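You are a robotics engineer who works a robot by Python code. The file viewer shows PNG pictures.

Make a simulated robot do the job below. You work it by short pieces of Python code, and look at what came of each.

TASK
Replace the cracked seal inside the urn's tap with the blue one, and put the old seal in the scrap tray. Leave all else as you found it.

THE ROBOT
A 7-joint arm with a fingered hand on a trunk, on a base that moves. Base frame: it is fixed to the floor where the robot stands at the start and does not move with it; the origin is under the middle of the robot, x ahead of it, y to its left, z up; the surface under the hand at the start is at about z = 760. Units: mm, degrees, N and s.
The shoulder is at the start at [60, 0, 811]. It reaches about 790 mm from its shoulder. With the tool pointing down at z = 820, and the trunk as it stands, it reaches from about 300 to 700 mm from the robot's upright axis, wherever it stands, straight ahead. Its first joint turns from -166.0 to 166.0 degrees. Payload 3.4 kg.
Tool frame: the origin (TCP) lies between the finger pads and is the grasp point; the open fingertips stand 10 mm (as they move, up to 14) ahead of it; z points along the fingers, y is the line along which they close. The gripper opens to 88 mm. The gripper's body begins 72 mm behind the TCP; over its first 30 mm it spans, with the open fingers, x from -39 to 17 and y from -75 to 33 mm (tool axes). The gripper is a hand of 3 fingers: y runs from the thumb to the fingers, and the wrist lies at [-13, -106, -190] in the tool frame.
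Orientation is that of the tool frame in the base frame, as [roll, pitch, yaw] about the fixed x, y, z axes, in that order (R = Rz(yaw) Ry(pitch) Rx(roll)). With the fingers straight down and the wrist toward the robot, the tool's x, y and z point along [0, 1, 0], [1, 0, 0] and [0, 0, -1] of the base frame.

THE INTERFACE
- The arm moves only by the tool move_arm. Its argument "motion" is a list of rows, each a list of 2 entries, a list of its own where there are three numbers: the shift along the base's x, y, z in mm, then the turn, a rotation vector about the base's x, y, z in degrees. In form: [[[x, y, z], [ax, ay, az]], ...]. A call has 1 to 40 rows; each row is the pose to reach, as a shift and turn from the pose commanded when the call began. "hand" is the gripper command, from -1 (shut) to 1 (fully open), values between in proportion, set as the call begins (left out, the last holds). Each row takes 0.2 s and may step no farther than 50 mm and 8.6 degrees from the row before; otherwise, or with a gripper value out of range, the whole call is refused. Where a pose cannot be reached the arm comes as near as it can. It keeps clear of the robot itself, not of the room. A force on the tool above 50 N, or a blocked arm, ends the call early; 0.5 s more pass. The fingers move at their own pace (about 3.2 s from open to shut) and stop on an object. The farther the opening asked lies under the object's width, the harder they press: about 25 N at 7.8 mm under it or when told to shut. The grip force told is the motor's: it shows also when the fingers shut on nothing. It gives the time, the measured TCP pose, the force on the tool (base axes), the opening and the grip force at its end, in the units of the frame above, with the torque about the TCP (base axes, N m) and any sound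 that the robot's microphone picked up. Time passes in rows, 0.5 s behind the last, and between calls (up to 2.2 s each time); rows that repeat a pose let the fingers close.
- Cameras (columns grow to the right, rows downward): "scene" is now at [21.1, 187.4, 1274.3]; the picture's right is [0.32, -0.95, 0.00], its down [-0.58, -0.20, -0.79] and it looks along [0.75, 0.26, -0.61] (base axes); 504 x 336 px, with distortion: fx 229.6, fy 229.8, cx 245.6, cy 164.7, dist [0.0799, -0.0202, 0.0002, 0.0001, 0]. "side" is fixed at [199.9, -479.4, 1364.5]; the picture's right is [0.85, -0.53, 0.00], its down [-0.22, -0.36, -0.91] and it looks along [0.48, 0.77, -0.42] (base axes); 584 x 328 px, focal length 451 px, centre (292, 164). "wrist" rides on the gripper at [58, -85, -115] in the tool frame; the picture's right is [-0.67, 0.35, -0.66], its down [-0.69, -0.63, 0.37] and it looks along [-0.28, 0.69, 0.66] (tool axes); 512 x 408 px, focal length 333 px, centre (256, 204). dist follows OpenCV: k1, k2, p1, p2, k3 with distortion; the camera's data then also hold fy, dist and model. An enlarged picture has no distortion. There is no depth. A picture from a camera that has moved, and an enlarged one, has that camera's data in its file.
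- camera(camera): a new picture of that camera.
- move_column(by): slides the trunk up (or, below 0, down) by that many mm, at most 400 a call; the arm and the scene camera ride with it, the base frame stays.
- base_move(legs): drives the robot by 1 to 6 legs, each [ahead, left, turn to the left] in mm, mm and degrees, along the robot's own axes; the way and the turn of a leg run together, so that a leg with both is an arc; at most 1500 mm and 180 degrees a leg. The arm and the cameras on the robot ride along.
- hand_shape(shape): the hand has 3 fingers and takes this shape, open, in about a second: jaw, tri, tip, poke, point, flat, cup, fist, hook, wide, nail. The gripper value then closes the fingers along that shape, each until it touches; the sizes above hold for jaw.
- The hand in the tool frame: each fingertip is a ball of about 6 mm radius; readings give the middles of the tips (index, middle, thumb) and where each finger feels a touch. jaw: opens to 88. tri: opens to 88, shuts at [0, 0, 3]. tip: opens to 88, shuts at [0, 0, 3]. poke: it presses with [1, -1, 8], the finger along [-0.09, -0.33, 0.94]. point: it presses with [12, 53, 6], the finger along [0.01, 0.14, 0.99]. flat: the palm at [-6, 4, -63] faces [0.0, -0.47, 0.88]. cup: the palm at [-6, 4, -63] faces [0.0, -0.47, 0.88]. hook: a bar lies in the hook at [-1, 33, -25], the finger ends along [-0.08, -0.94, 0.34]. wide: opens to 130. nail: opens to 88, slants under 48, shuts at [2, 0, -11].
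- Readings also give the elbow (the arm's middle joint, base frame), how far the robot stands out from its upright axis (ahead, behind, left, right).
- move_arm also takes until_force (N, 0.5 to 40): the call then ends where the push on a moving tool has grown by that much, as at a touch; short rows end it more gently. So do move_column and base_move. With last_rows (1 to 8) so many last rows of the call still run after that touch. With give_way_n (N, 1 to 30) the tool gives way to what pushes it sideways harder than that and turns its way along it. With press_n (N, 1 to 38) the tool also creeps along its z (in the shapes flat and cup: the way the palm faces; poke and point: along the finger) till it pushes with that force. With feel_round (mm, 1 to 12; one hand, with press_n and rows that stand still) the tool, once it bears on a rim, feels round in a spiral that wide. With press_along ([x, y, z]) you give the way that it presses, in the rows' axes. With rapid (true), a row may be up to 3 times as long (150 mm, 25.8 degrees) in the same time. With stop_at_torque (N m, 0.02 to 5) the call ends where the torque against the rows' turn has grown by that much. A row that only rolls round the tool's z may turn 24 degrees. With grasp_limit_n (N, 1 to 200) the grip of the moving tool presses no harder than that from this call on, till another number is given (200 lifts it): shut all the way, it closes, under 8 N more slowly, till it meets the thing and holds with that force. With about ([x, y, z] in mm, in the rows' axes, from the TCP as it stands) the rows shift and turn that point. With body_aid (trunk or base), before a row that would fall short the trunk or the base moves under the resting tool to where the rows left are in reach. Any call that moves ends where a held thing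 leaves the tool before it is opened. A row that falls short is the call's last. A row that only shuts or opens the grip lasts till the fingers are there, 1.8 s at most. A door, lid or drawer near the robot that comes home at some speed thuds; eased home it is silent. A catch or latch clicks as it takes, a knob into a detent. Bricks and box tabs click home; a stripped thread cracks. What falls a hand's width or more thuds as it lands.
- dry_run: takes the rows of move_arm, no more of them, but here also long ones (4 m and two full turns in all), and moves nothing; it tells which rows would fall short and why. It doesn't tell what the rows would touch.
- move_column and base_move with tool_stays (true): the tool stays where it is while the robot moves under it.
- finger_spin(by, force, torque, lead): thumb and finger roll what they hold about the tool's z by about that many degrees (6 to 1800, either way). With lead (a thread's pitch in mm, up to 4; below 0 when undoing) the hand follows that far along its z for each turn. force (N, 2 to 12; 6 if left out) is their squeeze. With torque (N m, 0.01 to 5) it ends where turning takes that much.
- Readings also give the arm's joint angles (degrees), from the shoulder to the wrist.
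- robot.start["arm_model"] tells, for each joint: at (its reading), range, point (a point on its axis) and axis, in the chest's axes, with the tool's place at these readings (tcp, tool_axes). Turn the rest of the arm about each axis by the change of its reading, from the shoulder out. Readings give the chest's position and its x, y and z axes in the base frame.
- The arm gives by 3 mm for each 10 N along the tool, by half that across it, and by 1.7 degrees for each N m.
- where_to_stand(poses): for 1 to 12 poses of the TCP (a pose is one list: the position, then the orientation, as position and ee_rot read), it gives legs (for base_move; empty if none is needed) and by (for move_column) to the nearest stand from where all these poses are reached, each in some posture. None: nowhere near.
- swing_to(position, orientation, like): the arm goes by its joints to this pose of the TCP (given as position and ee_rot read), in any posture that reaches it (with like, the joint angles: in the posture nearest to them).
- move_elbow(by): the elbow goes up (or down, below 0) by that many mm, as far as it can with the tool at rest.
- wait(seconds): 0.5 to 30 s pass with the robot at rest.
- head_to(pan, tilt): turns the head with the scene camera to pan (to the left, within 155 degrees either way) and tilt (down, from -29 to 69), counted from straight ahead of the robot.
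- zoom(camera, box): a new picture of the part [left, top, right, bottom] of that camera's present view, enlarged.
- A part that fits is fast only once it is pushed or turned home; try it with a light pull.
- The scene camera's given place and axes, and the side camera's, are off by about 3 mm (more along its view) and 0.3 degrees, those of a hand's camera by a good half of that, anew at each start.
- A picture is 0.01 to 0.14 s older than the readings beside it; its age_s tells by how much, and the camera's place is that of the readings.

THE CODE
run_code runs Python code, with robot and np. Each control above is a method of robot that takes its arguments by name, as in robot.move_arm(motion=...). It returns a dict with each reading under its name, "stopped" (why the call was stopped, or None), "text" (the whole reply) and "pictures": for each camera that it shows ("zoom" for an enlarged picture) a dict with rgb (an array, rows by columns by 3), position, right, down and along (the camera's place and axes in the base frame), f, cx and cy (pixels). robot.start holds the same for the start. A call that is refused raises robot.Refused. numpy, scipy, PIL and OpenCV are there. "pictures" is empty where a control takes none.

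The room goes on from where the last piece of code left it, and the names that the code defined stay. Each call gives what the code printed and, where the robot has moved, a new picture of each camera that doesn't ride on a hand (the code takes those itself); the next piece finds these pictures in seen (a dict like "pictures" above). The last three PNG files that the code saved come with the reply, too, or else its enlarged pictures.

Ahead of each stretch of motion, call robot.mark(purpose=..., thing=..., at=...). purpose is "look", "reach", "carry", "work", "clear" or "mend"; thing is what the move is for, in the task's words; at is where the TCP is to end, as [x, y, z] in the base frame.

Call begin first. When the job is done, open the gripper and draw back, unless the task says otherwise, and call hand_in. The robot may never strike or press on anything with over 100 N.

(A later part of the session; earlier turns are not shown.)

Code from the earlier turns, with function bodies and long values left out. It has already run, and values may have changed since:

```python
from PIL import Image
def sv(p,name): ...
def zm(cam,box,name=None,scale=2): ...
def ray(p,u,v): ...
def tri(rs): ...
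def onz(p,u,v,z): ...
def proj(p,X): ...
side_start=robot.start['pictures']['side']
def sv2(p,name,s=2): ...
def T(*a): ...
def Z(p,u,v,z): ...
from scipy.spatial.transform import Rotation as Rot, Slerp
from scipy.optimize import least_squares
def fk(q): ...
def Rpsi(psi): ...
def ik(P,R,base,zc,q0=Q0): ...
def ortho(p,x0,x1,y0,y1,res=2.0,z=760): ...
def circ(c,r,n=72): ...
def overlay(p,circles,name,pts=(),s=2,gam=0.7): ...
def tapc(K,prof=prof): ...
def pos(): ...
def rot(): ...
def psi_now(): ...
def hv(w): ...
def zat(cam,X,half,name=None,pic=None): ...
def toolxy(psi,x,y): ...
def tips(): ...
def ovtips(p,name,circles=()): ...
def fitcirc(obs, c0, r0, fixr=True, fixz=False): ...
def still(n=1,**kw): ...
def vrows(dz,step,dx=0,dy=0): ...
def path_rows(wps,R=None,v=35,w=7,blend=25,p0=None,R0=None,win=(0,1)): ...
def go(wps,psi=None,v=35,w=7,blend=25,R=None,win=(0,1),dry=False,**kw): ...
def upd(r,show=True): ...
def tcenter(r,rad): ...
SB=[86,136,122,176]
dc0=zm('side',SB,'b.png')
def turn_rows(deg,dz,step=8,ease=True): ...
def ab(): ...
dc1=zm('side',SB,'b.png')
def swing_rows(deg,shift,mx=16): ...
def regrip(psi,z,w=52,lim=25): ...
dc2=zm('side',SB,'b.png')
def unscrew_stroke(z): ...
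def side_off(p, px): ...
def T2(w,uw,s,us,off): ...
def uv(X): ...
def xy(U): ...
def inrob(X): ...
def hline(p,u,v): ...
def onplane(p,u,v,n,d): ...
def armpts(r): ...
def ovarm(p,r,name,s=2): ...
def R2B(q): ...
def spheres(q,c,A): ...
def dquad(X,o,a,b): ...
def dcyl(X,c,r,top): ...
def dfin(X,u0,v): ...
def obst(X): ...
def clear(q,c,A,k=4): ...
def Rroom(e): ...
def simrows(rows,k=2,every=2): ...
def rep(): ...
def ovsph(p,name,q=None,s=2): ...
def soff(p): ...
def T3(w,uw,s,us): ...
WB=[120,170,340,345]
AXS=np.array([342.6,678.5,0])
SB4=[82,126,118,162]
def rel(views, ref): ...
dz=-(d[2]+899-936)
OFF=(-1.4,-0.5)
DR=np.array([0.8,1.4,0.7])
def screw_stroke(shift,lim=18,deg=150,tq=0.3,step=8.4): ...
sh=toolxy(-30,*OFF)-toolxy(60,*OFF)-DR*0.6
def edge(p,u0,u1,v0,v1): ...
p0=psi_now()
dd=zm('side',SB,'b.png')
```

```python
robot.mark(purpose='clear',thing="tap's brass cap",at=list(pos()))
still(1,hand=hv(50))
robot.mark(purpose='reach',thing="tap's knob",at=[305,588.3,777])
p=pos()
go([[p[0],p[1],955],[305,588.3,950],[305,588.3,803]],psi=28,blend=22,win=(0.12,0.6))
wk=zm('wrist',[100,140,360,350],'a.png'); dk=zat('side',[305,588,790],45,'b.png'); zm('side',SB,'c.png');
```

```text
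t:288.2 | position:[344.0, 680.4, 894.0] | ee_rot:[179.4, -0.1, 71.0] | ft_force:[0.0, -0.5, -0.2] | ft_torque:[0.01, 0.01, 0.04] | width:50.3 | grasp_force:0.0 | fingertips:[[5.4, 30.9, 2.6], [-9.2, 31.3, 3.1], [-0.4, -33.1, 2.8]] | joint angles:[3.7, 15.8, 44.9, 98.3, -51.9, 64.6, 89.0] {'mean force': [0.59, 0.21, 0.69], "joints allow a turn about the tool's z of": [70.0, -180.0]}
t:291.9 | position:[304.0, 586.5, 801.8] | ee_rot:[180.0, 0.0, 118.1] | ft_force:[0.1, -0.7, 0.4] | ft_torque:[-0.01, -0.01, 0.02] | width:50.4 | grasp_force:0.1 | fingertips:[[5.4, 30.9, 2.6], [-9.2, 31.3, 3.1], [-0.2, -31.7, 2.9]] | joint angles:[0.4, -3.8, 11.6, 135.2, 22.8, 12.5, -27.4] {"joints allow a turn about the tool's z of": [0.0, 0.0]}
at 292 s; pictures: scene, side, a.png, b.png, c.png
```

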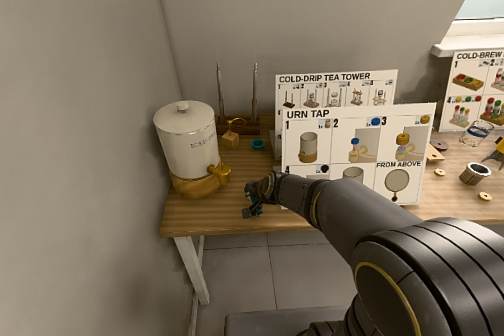

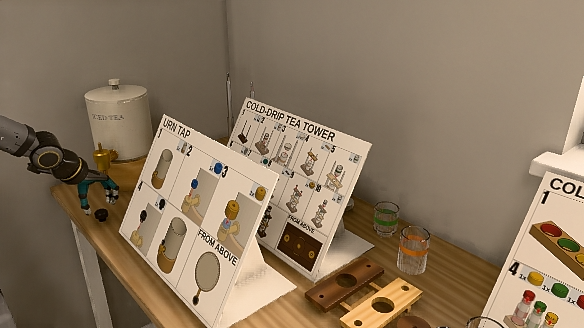

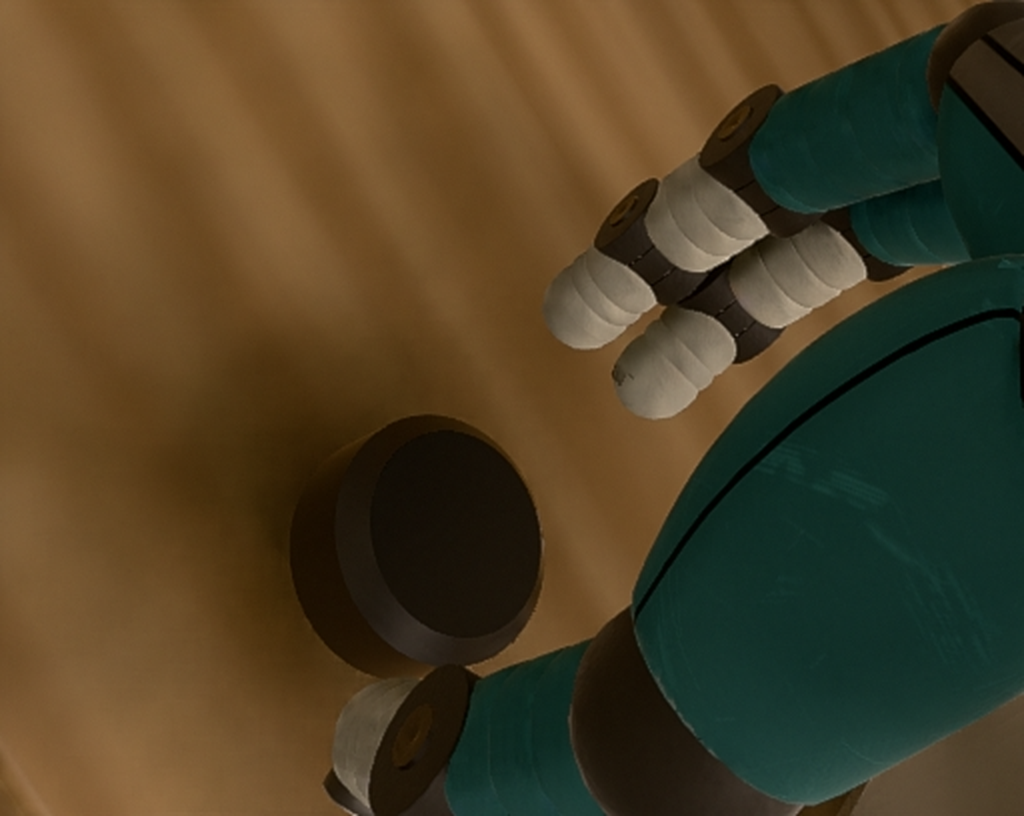

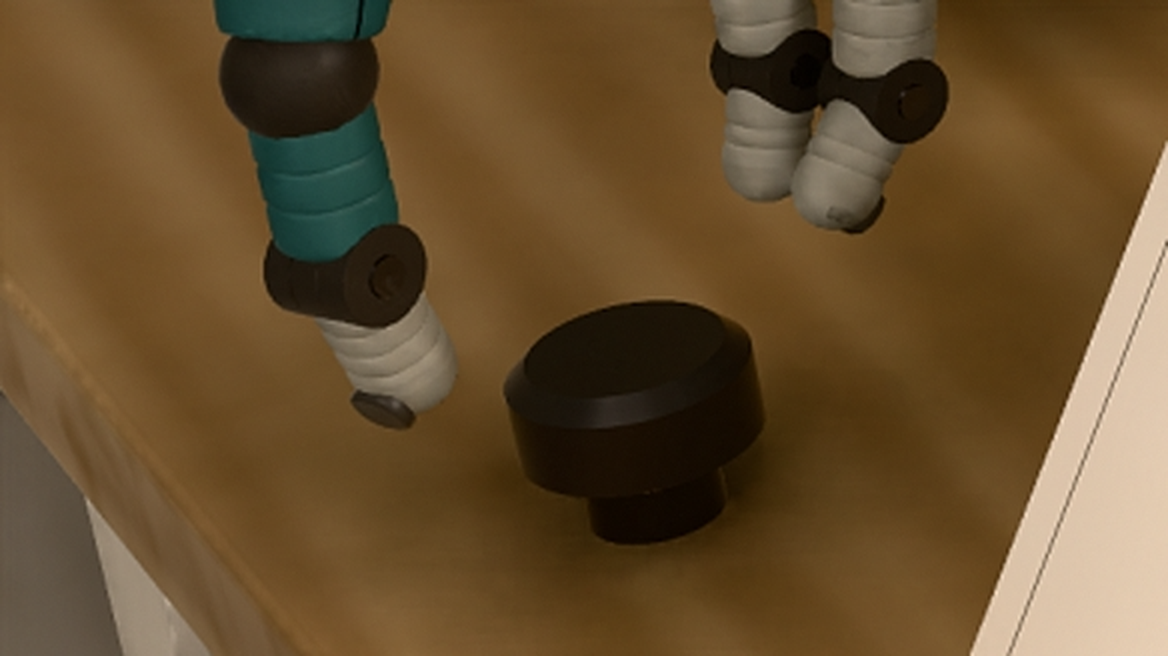

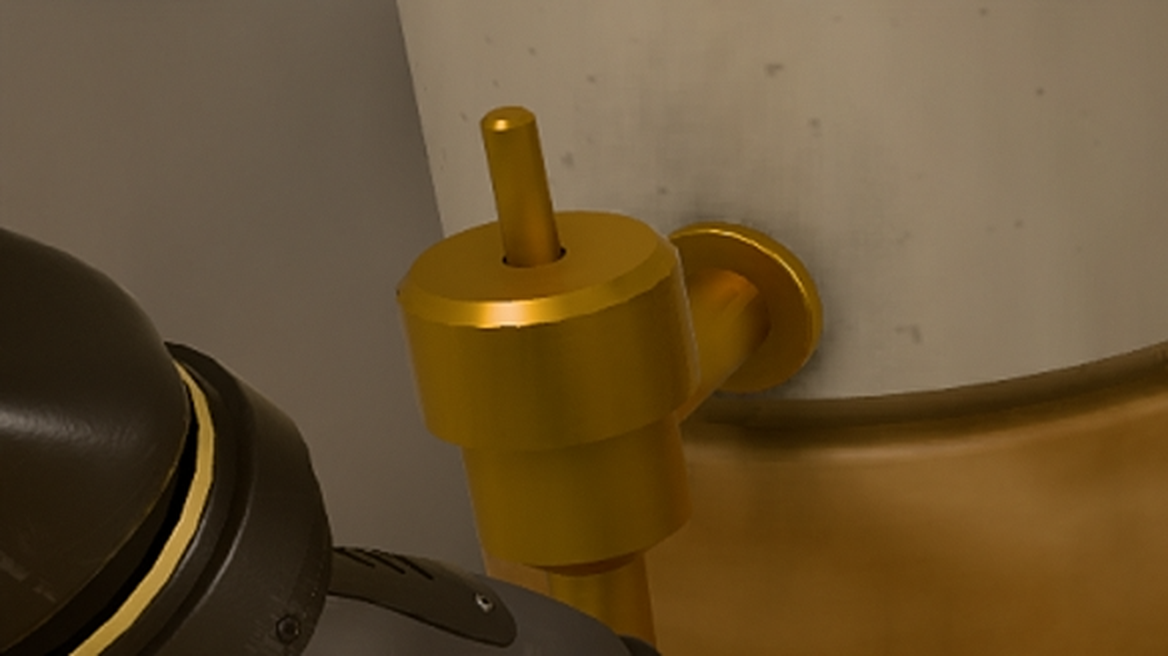

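```python
off,d=side_off(dk,[(762,162),(833,188),(413,370)]); print(off,d)
C,e=T2(wk,(456,533),dk,(625,347),off); print(C,e)
t=C-toolxy(28,-1.5,-0.9)+[0,0,-5.5]; print(t)
go(t,psi=28,v=12)
r=still(1,hand=-1,grasp_limit_n=20)
zm('wrist',WB,'a.png'); zat('side',[305,588,790],45,'b.png'); knob_pick=(pos(),rot())
```

```text
[ 23.4 -15.9] [[ 22.4 -13.1]
 [ 19.1 -15. ]
 [ 28.6 -19.5]]
[304.  587.2 785.6] [0.6 0.6]
[304.1 589.  780.1]
t:293.1 | position:[304.1, 591.6, 781.3] | ee_rot:[180.0, -0.1, 118.1] | ft_force:[0.1, -0.4, -0.5] | ft_torque:[0.01, -0.01, 0.02] | width:50.4 | grasp_force:0.0 | fingertips:[[5.4, 30.9, 2.6], [-9.2, 31.3, 3.1], [-0.2, -31.7, 2.9]] | joint angles:[-0.9, -0.1, 11.4, 136.1, 26.7, 8.0, -31.1] {"joints allow a turn about the tool's z of": [0.0, 0.0]}
t:295.1 | position:[304.1, 591.6, 781.7] | ee_rot:[180.0, -0.1, 118.1] | ft_force:[-0.4, 0.9, 0.5] | ft_torque:[0.0, 0.0, 0.02] | width:22.3 | grasp_force:15.2 | fingertips:[[5.1, 13.2, 2.6], [-9.1, 16.0, 4.1], [1.3, -20.6, 4.1]] | joint angles:[-0.8, -0.2, 11.4, 136.1, 26.6, 8.0, -31.1] {'mean force': [-0.14, -0.12, 0.36], 'touch': [[3.3, 10.8, 2.9], [-7.9, 13.2, 4.4], [-1.0, -18.1, 2.6]], "joints allow a turn about the tool's z of": [0.0, 0.0]}
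at 295 s; pictures: scene, side, a.png, b.png
```

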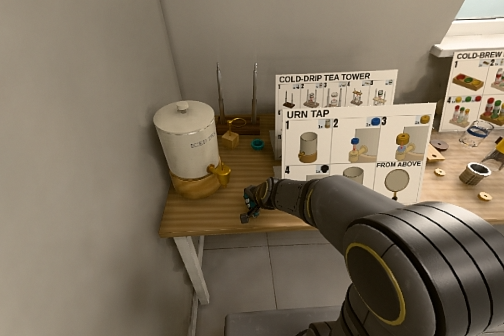

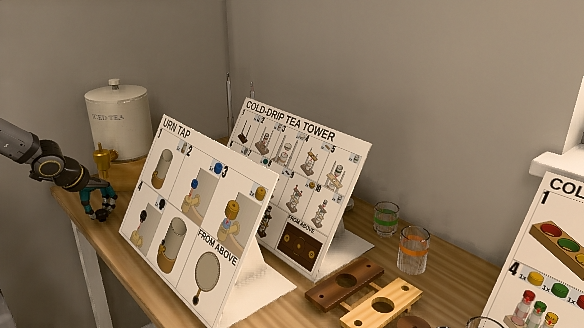

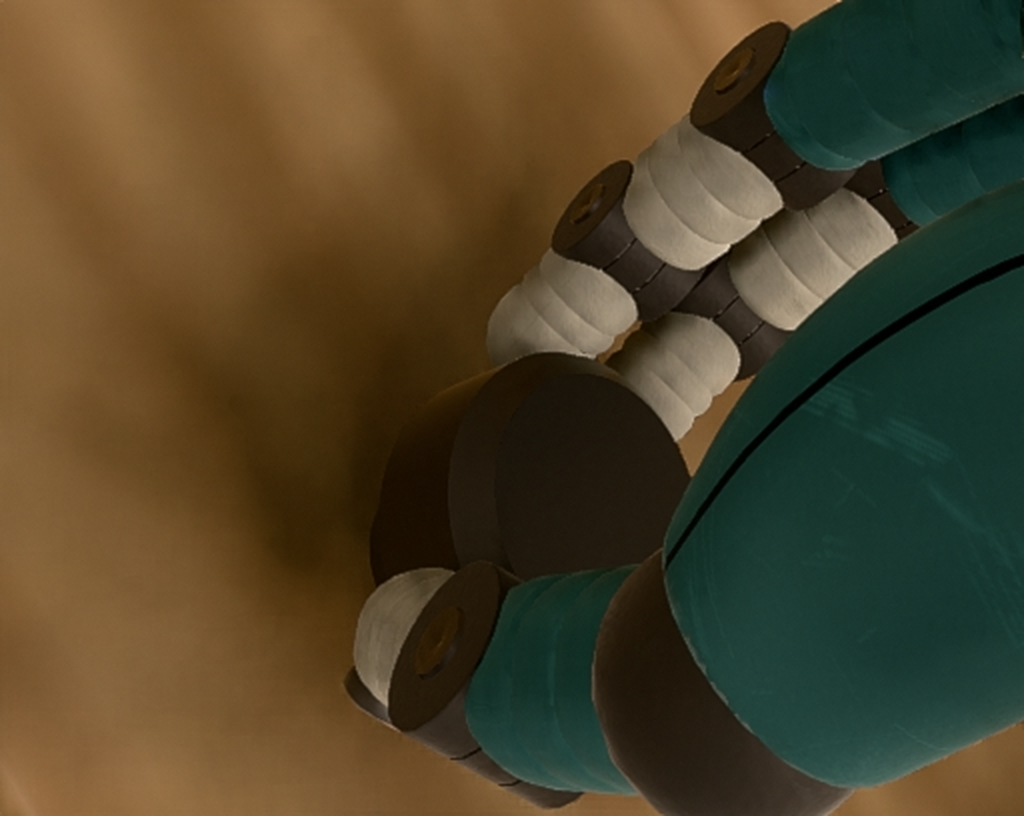

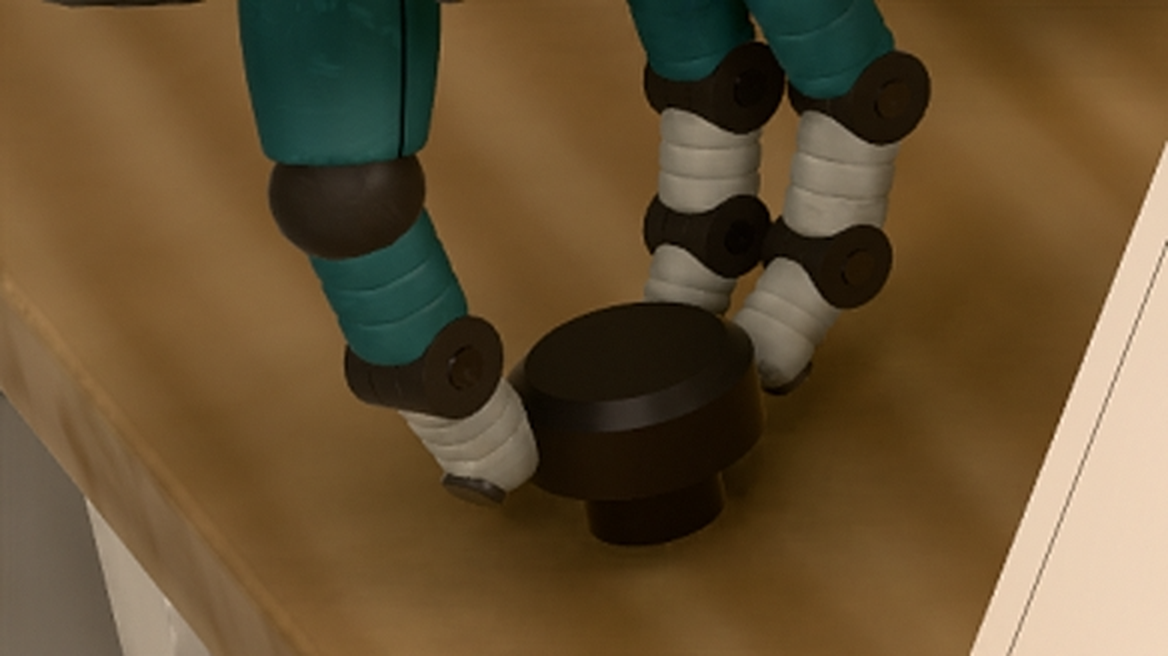

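```python
t=AXS-toolxy(70,-4,-2.7)
robot.mark(purpose='carry',thing="tap's knob",at=[t[0],t[1],932])
p=pos()
go([[p[0],p[1],968],t+[0,0,966],t+[0,0,954]],psi=70,v=30,blend=22,win=(0.3,0.95))
ww=zm('wrist',WB); overlay(ww,[],'a.png',gam=0.6); dd=zm('side',SB4,'b.png'); ss=zat('scene',[343,678,928],42,'c.png')
```

```text
t:298.1 | position:[341.5, 683.6, 953.7] | ee_rot:[-179.9, 0.2, 160.1] | ft_force:[0.9, 0.2, -0.1] | ft_torque:[0.03, 0.01, 0.01] | width:19.8 | grasp_force:20.0 | fingertips:[[6.1, 13.1, 2.7], [-9.1, 17.4, 3.5], [1.5, -21.4, 2.0]] | joint angles:[-8.7, 8.7, 5.3, 90.9, 30.0, 57.0, -57.7] {'touch': [[3.3, 10.6, 3.6], [-7.8, 12.6, 3.9], [0.0, -16.5, 2.0]], "joints allow a turn about the tool's z of": [150.0, -70.0]}
at 298 s; pictures: scene, side, a.png, b.png, c.png
```

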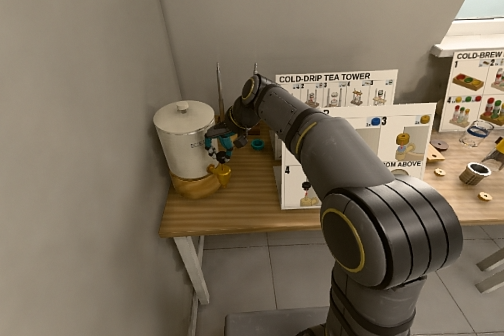

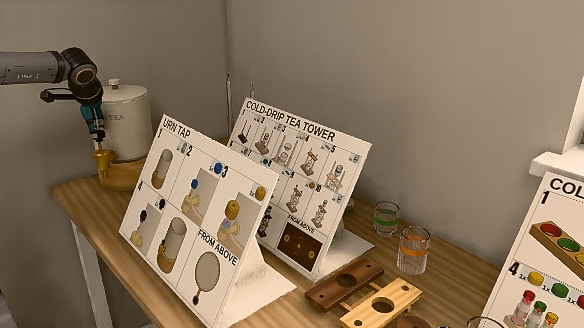

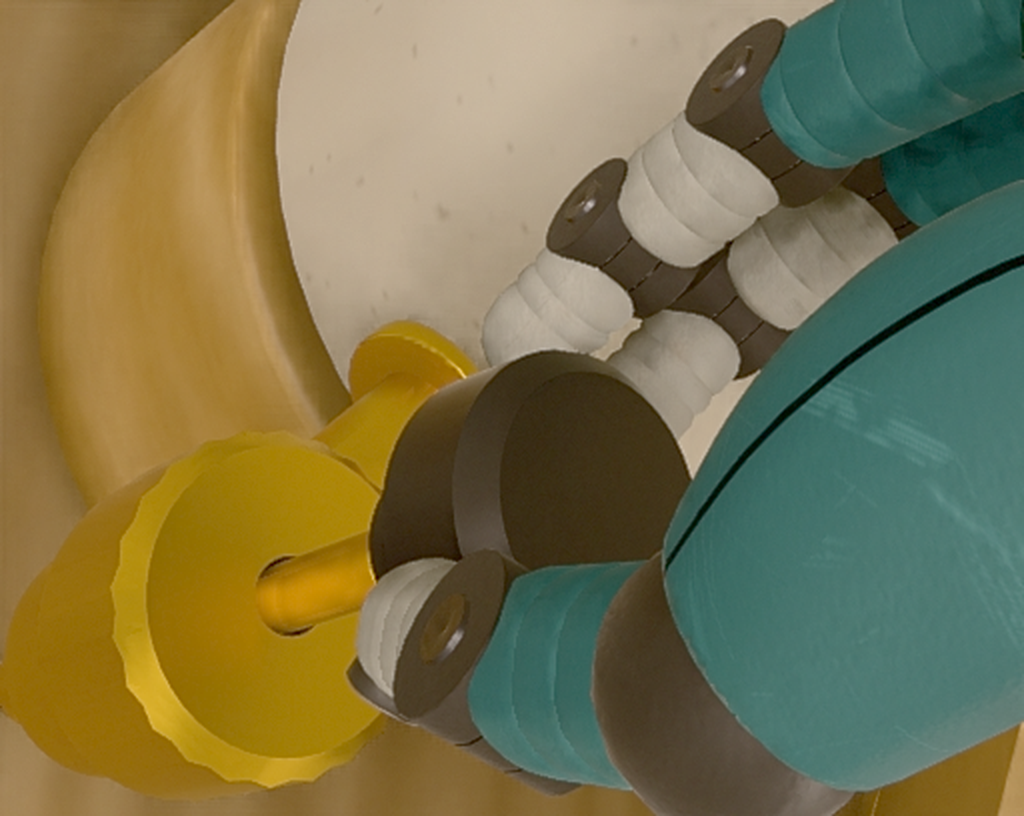

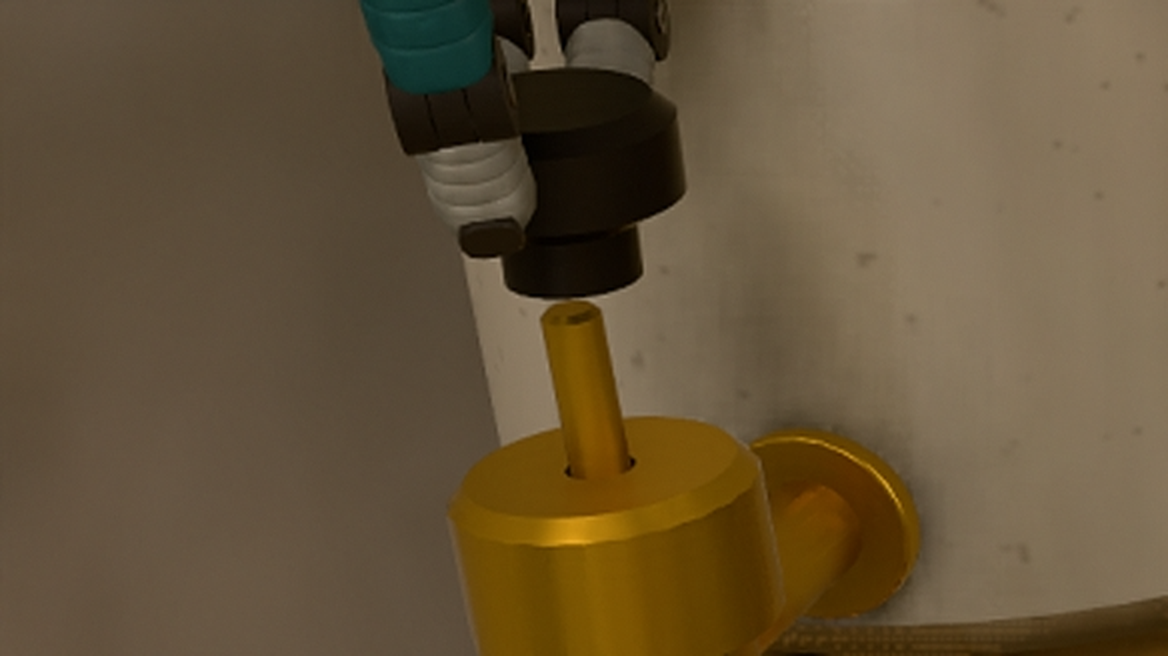

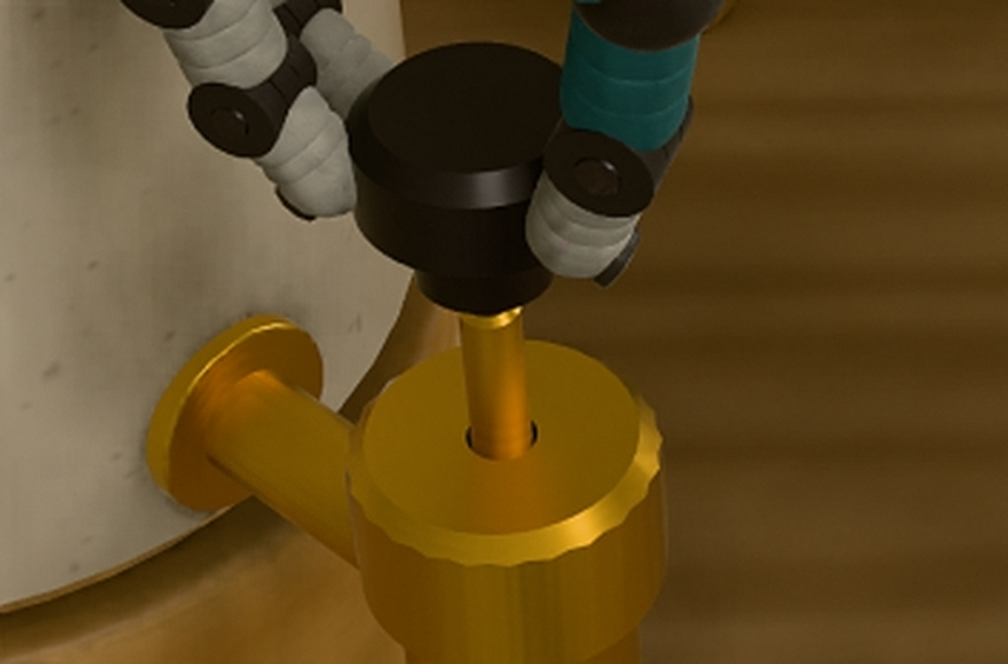

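```python
REFC=np.array([342.5,678.4,903.])
def shifted(p,px,ref):
    o,d=ray(p,px[0]/2,px[1]/2); q=dict(p); q['position']=o+(ref-(o+d*((ref-o)@d))); return q
def cres(p,pts3,uvs):
    C=proj(p,pts3)*2; out=[]
    for q in uvs:
        i=np.linalg.norm(C-q,axis=1).argmin(); t=C[(i+2)%(len(C)-1)]-C[(i-2)%(len(C)-1)];t/=np.linalg.norm(t);e=q-C[i]; out.append(t[0]*e[1]-t[1]*e[0])
    return out
def kc(x,h,r_): 
    return x[:3]+Rot.from_rotvec(np.radians([x[3],x[4],0])).apply(circ([0,0,h],r_,1441))
D=shifted(dd,(600,467),REFC);Sx=shifted(ss,(502,436),REFC);W=shifted(ww,(290,595),REFC)
obs=[(D,'neck',[(504,281),(520,293),(555,298),(600,294),(630,284),(643,269)]),(Sx,'neck',[(417,277),(428,298),(455,312),(485,315),(520,307),(545,290)]),
     (D,'top',[(520,72),(570,68),(620,73),(652,91),(620,117),(570,129),(530,132)]),(Sx,'top',[(368,112),(395,65),(440,45),(480,42),(530,50),(390,150),(430,167),(475,170),(520,164)]),
     (W,'top',[(500,480),(510,422),(540,384),(580,371),(630,388),(510,548)]),
     (D,'low',[(686,190),(670,210),(635,225),(580,235),(540,237)]),(Sx,'low',[(355,200),(370,240),(410,267),(460,277),(510,273)]),
     (D,'up',[(678,110),(650,136),(600,152),(540,160)]),(Sx,'up',[(348,130),(370,178),(420,202),(470,208),(520,202)]),(W,'up',[(452,490),(465,420),(495,375),(550,351),(600,360),(460,550)])]
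def f(x):
    G=dict(neck=(0,9),top=(x[5],13),low=(x[6],16),up=(x[5]-3,16))
    return np.concatenate([cres(p,kc(x,*G[n]),u) for p,n,u in obs])
s=least_squares(f,[343.5,679,932,0.1,0.1,25,11],x_scale=1,diff_step=None,method='trf',jac=lambda x:np.stack([(f(x+0.05*e)-f(x-0.05*e))/0.1 for e in np.eye(7)],1))
print(np.round(s.x,2).tolist(),np.abs(s.fun).mean()); kx=s.x
print('hand tilt change',np.degrees((rot()*knob_pick[1].inv()).as_rotvec()))
```

```text
[344.13, 678.68, 931.65, 0.65, 2.71, 25.99, 11.8] 1.3951700087316763
hand tilt change [-0.3 -0.2 42. ]
at 298 s; pictures: none, as the robot has not moved
```

```python
abk=(toolxy(70,-4,-2.7)+[0,0,-22]).tolist()
rows=[[[-1.5*f_,-0.3*f_,-2.0*f_],[-0.65*f_,-2.7*f_,0]] for f_ in (0.4,0.8,1)]
r=upd(robot.move_arm(motion=rows,about=abk))
ww=zm('wrist',WB); overlay(ww,[],'a.png',gam=0.6); dd=zm('side',SB4,'b.png'); ss=zat('scene',[343,678,928],42,'c.png')
```

```text
t:299.2 | position:[338.2, 682.1, 952.8] | ee_rot:[179.5, 3.0, 160.0] | ft_force:[-0.1, 0.4, -0.7] | ft_torque:[0.01, 0.01, 0.01] | width:19.8 | grasp_force:20.1 | fingertips:[[6.1, 13.1, 2.7], [-9.1, 17.4, 3.5], [1.5, -21.4, 2.0]] | joint angles:[-9.0, 6.4, 5.6, 94.3, 29.5, 53.5, -58.9] {'touch': [[3.8, 10.9, 3.5], [-8.8, 13.5, 4.1], [0.0, -17.4, 1.9]], "joints allow a turn about the tool's z of": [150.0, -80.0]}
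at 299 s; pictures: scene, side, a.png, b.png, c.png
```

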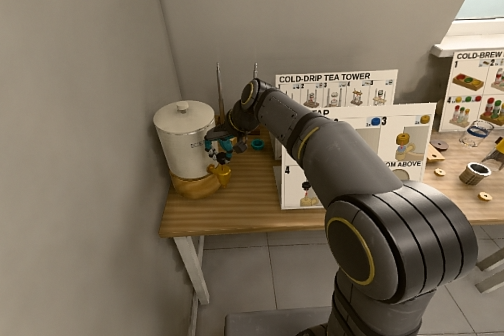

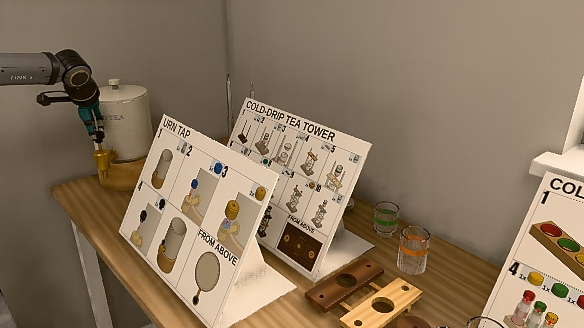

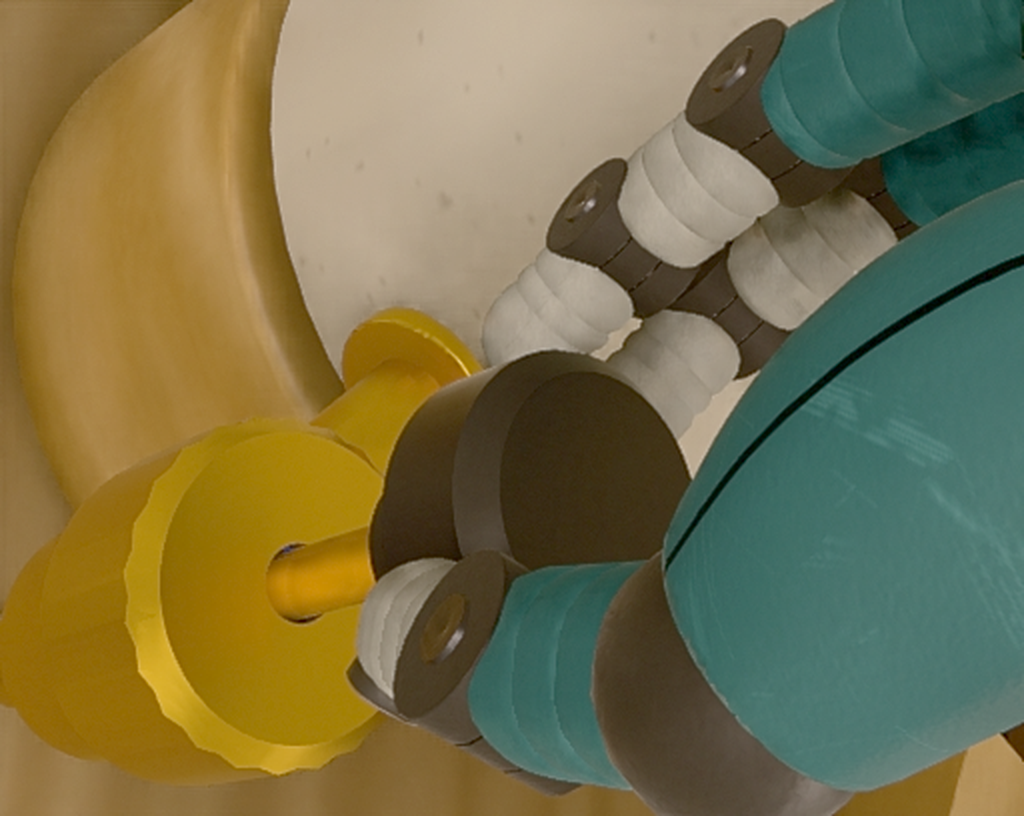

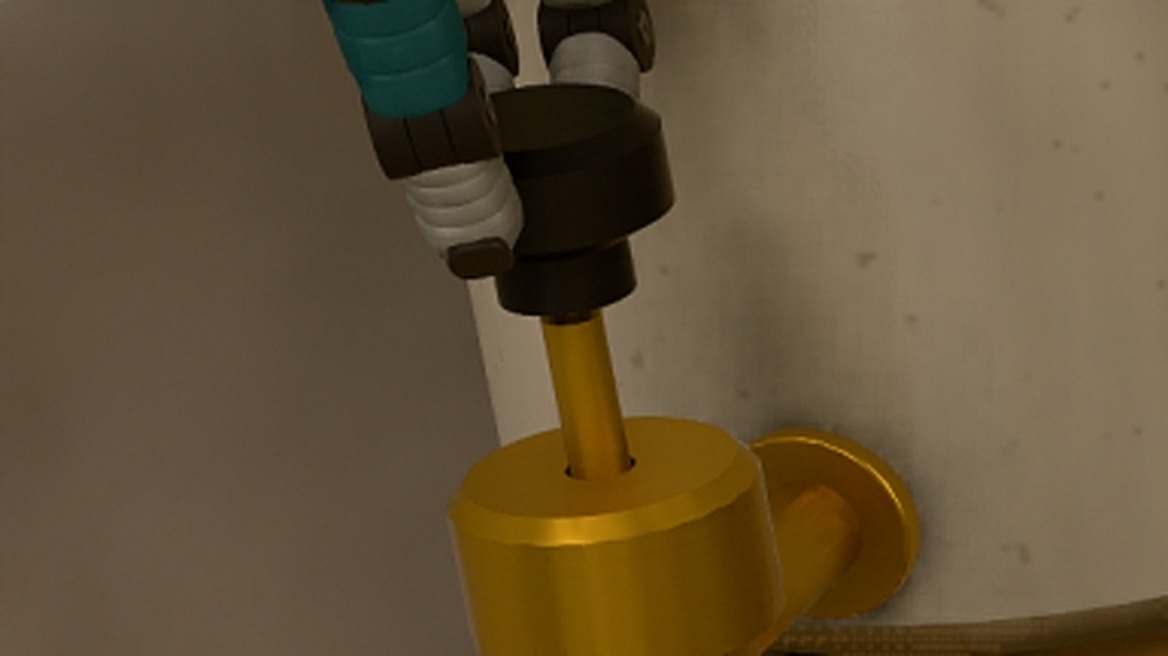

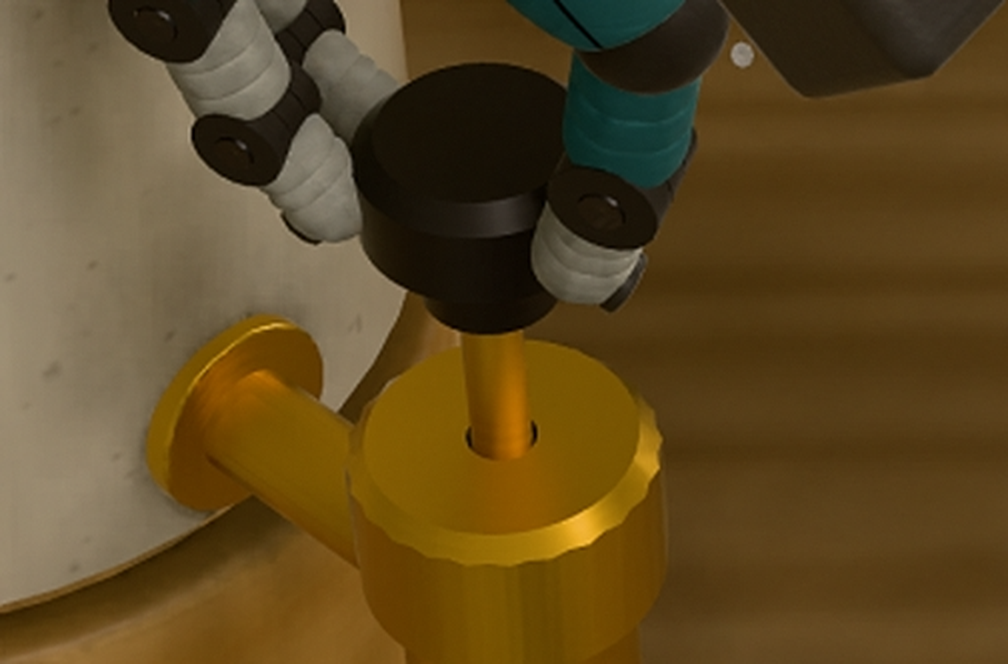

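```python
robot.mark(purpose='work',thing="tap's knob",at=[338.5,682,934])
zs=(-1.5,-3,-4.5,-6,-8,-10,-12,-14,-15.5,-17,-18,-19,-20,-21,-22)
r=upd(robot.move_arm(motion=[[[0,0,z],[0,0,0]] for z in zs],until_force=8))
ww=zm('wrist',WB); overlay(ww,[],'a.png',gam=0.6); dd=zm('side',[80,132,122,182],'b.png'); ss=zat('scene',[343,678,920],42,'c.png')
```

```text
t:302.5 | position:[337.7, 682.7, 932.6] | ee_rot:[179.4, 3.0, 160.1] | ft_force:[-1.7, 4.1, 5.9] | ft_torque:[-0.05, 0.01, -0.02] | width:20.1 | grasp_force:20.2 | fingertips:[[3.6, 13.9, 3.2], [-9.7, 15.9, 3.7], [2.1, -20.3, 1.2]] | joint angles:[-8.8, 6.8, 5.8, 97.4, 30.9, 50.3, -61.2] {'touch': [[2.5, 10.9, 3.4], [-9.2, 13.1, 3.3], [0.4, -16.3, 2.2]], "joints allow a turn about the tool's z of": [160.0, -80.0], 'heard': 'snap'}
at 302 s; pictures: scene, side, a.png, b.png, c.png
```

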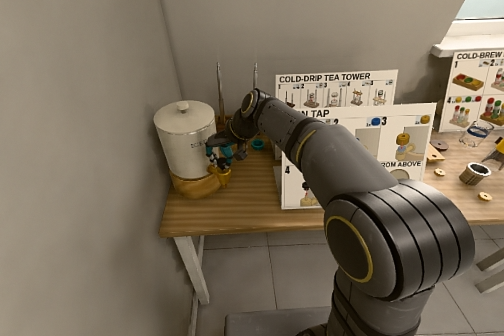

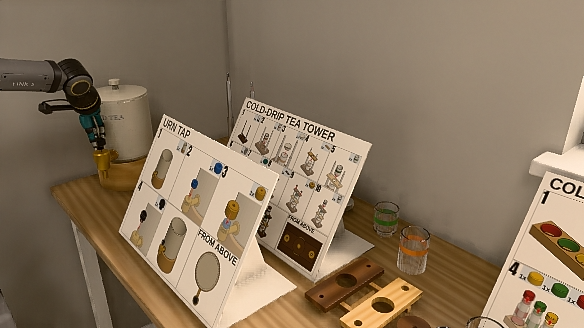

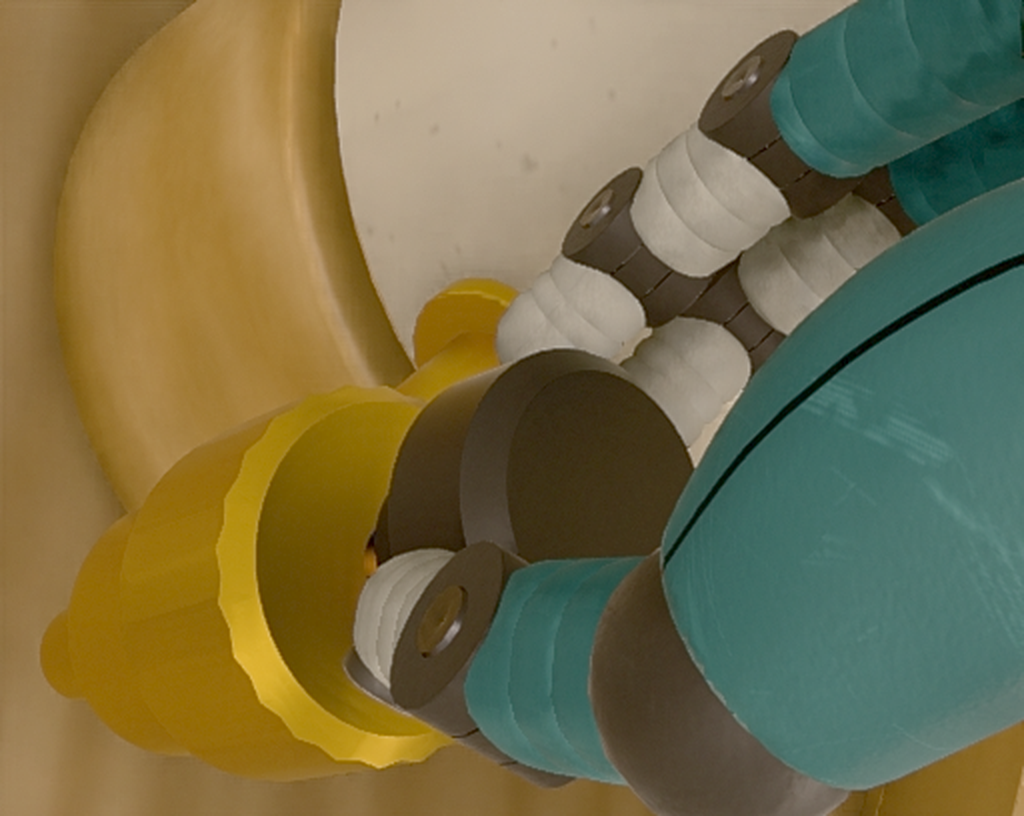

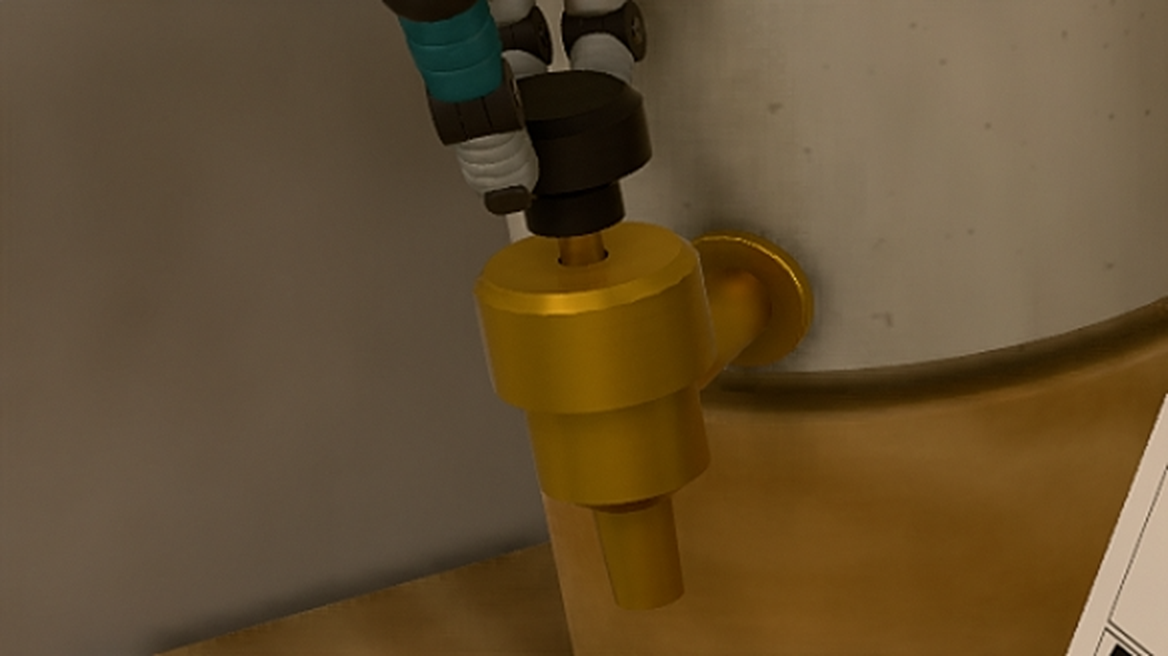

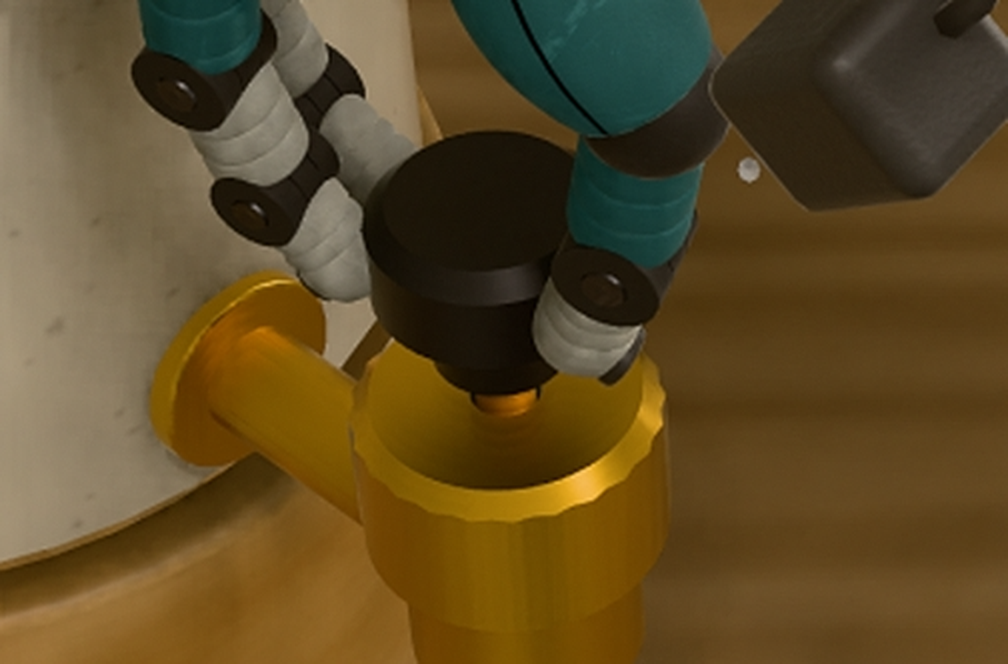

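```python
r=upd(robot.move_arm(motion=[[[-0.2,0.5,1.2],[0,0,0]],[[-0.3,0.8,2.3],[0,0,0]],[[-0.3,0.8,3.2],[0,0,0]],[[-0.3,0.8,3.2],[0,0,0]],[[-0.3,0.8,3.2],[0,0,0]]]))
dd=zm('side',[80,132,122,182],'b.png')
```

```text
t:303.5 | position:[337.5, 682.8, 933.0] | ee_rot:[179.6, 2.9, 159.9] | ft_force:[-1.1, 2.7, 2.6] | ft_torque:[-0.06, -0.01, -0.05] | width:20.1 | grasp_force:20.3 | fingertips:[[3.6, 13.9, 3.2], [-9.7, 15.9, 3.7], [0.9, -20.0, 2.1]] | joint angles:[-8.8, 6.8, 5.8, 97.2, 30.7, 50.5, -60.9] {'mean force': [-1.83, 3.71, 1.64], 'touch': [[2.4, 11.4, 3.8], [-9.1, 12.6, 2.4], [0.5, -16.6, 2.5]], "joints allow a turn about the tool's z of": [160.0, -80.0]}
at 304 s; pictures: scene, side, b.png
```

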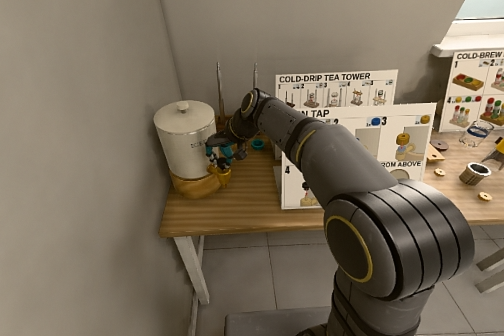

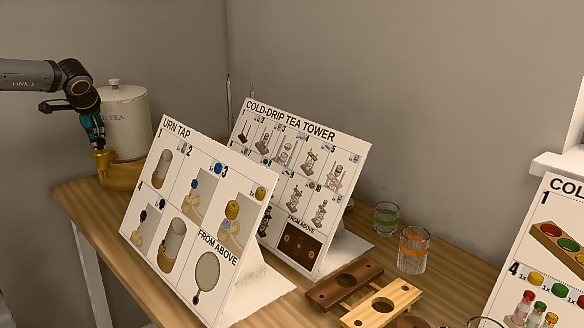

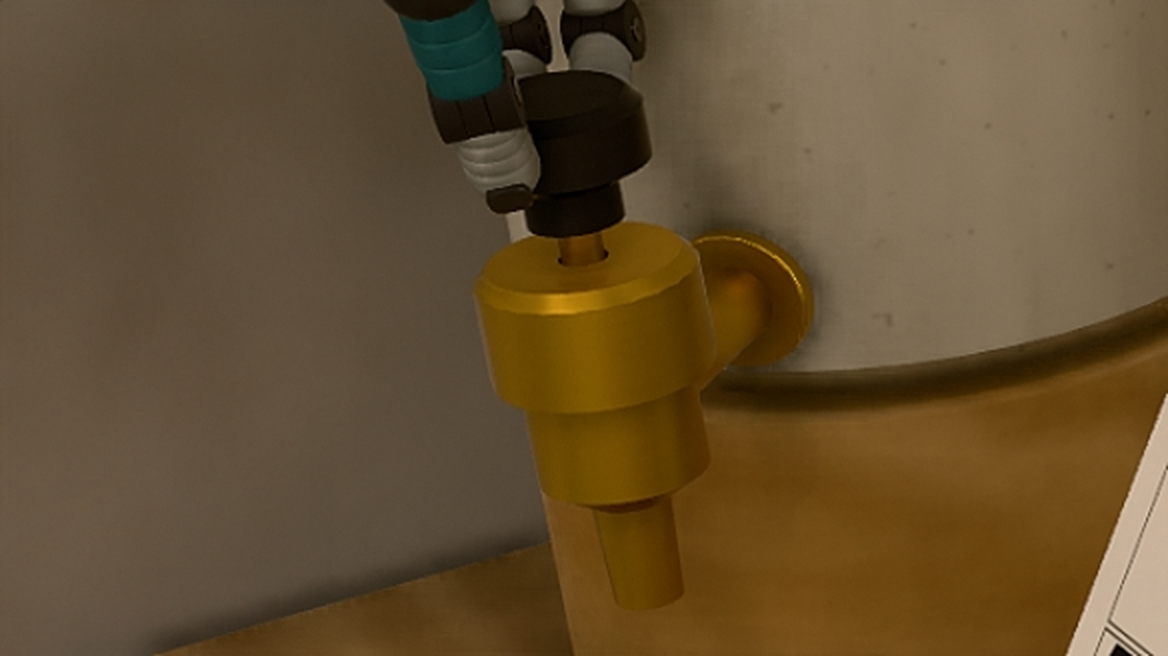

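```python
r=upd(robot.move_arm(motion=[[[-0.2,0.5,1.3],[0,0,0]]]+[[[-0.4,0.9,2.6],[0,0,0]]]*3))
dd=zm('side',[80,132,122,182],'b.png')
```

```text
t:304.4 | position:[337.8, 682.8, 934.3] | ee_rot:[179.8, 2.8, 159.9] | ft_force:[-2.6, 1.6, -4.9] | ft_torque:[-0.02, 0.03, -0.04] | width:20.2 | grasp_force:20.4 | fingertips:[[3.6, 13.9, 3.2], [-9.7, 15.9, 3.7], [0.6, -19.7, 1.5]] | joint angles:[-8.9, 6.9, 5.8, 96.9, 30.5, 50.8, -60.5] {'mean force': [-2.51, 2.23, -3.86], 'touch': [[2.3, 10.8, 3.4], [-8.6, 13.0, 3.1], [-0.8, -17.1, 2.3]], "joints allow a turn about the tool's z of": [160.0, -80.0]}
at 304 s; pictures: scene, side, b.png
```

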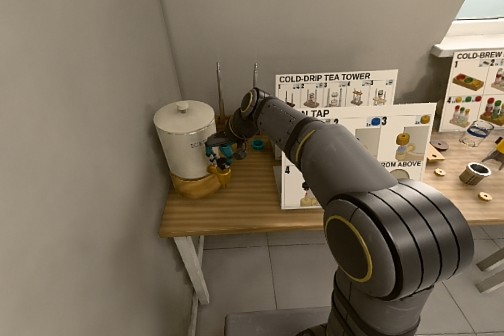

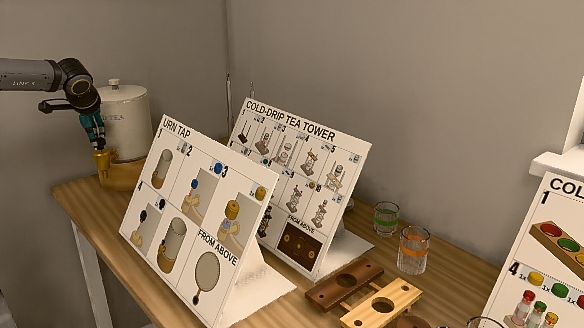

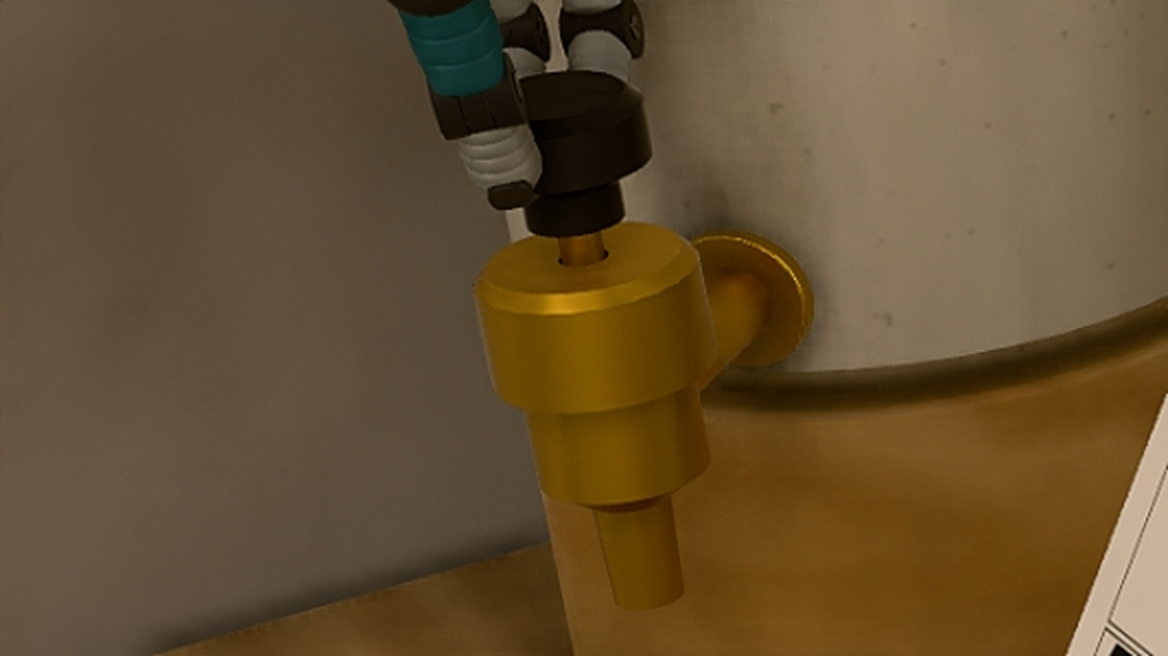

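```python
robot.mark(purpose='clear',thing="tap's knob",at=[265,590,1080])
r=upd(robot.move_arm(motion=[[[0,0,-1.5],[0,0,0]]]*5,hand=hv(54)))
assert 'touch' not in r or all(t is None for t in r['touch'])
p=pos()
go([[p[0],p[1],985],[265,590,1080]],psi=55,v=30,blend=22,win=(0.3,1))
df=zm('side',[80,132,122,182])
Image.fromarray(np.hstack([dz['rgb'][:,200:440],df['rgb'][:,200:440]])).resize((1200,820),Image.LANCZOS).save('a.png')
sf=robot.camera(camera='side')['pictures']['side']
Image.fromarray(np.vstack([side_start['rgb'],sf['rgb']])).resize((1022,1148),Image.LANCZOS).save('b.png')
zat('scene',[400,720,880],220,'c.png');
```

```text
t:305.7 | position:[337.8, 681.4, 933.7] | ee_rot:[179.8, 2.9, 160.1] | ft_force:[0.1, -0.5, 0.0] | ft_torque:[-0.01, 0.01, -0.01] | width:50.6 | grasp_force:0.1 | fingertips:[[5.2, 31.8, 4.0], [-9.8, 33.3, 2.4], [0.2, -33.7, 1.6]] | joint angles:[-8.9, 6.7, 5.8, 97.0, 30.4, 50.8, -60.5] {'mean force': [-0.18, 0.65, -0.09], "joints allow a turn about the tool's z of": [160.0, -80.0]}
t:308.0 | position:[263.2, 590.9, 1080.2] | ee_rot:[179.9, 0.1, 144.8] | ft_force:[0.5, -0.2, 0.2] | ft_torque:[-0.01, 0.03, -0.02] | width:51.9 | grasp_force:0.0 | fingertips:[[4.3, 33.2, 2.7], [-9.8, 33.3, 2.4], [0.2, -33.7, 1.6]] | joint angles:[-4.1, -15.6, 1.3, 93.2, 23.8, 73.4, -40.2] {"joints allow a turn about the tool's z of": [110.0, -70.0]}
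Traceback (most recent call last):
  File "code88", line 8, in <module>
    Image.fromarray(np.hstack([dz['rgb'][:,200:440],df['rgb'][:,200:440]])).resize((1200,820),Image.LANCZOS).save('a.png')
                               ~~^^^^^^^
IndexError: invalid index to scalar variable.
at 308 s; pictures: scene, side, 419_zoom.png
```

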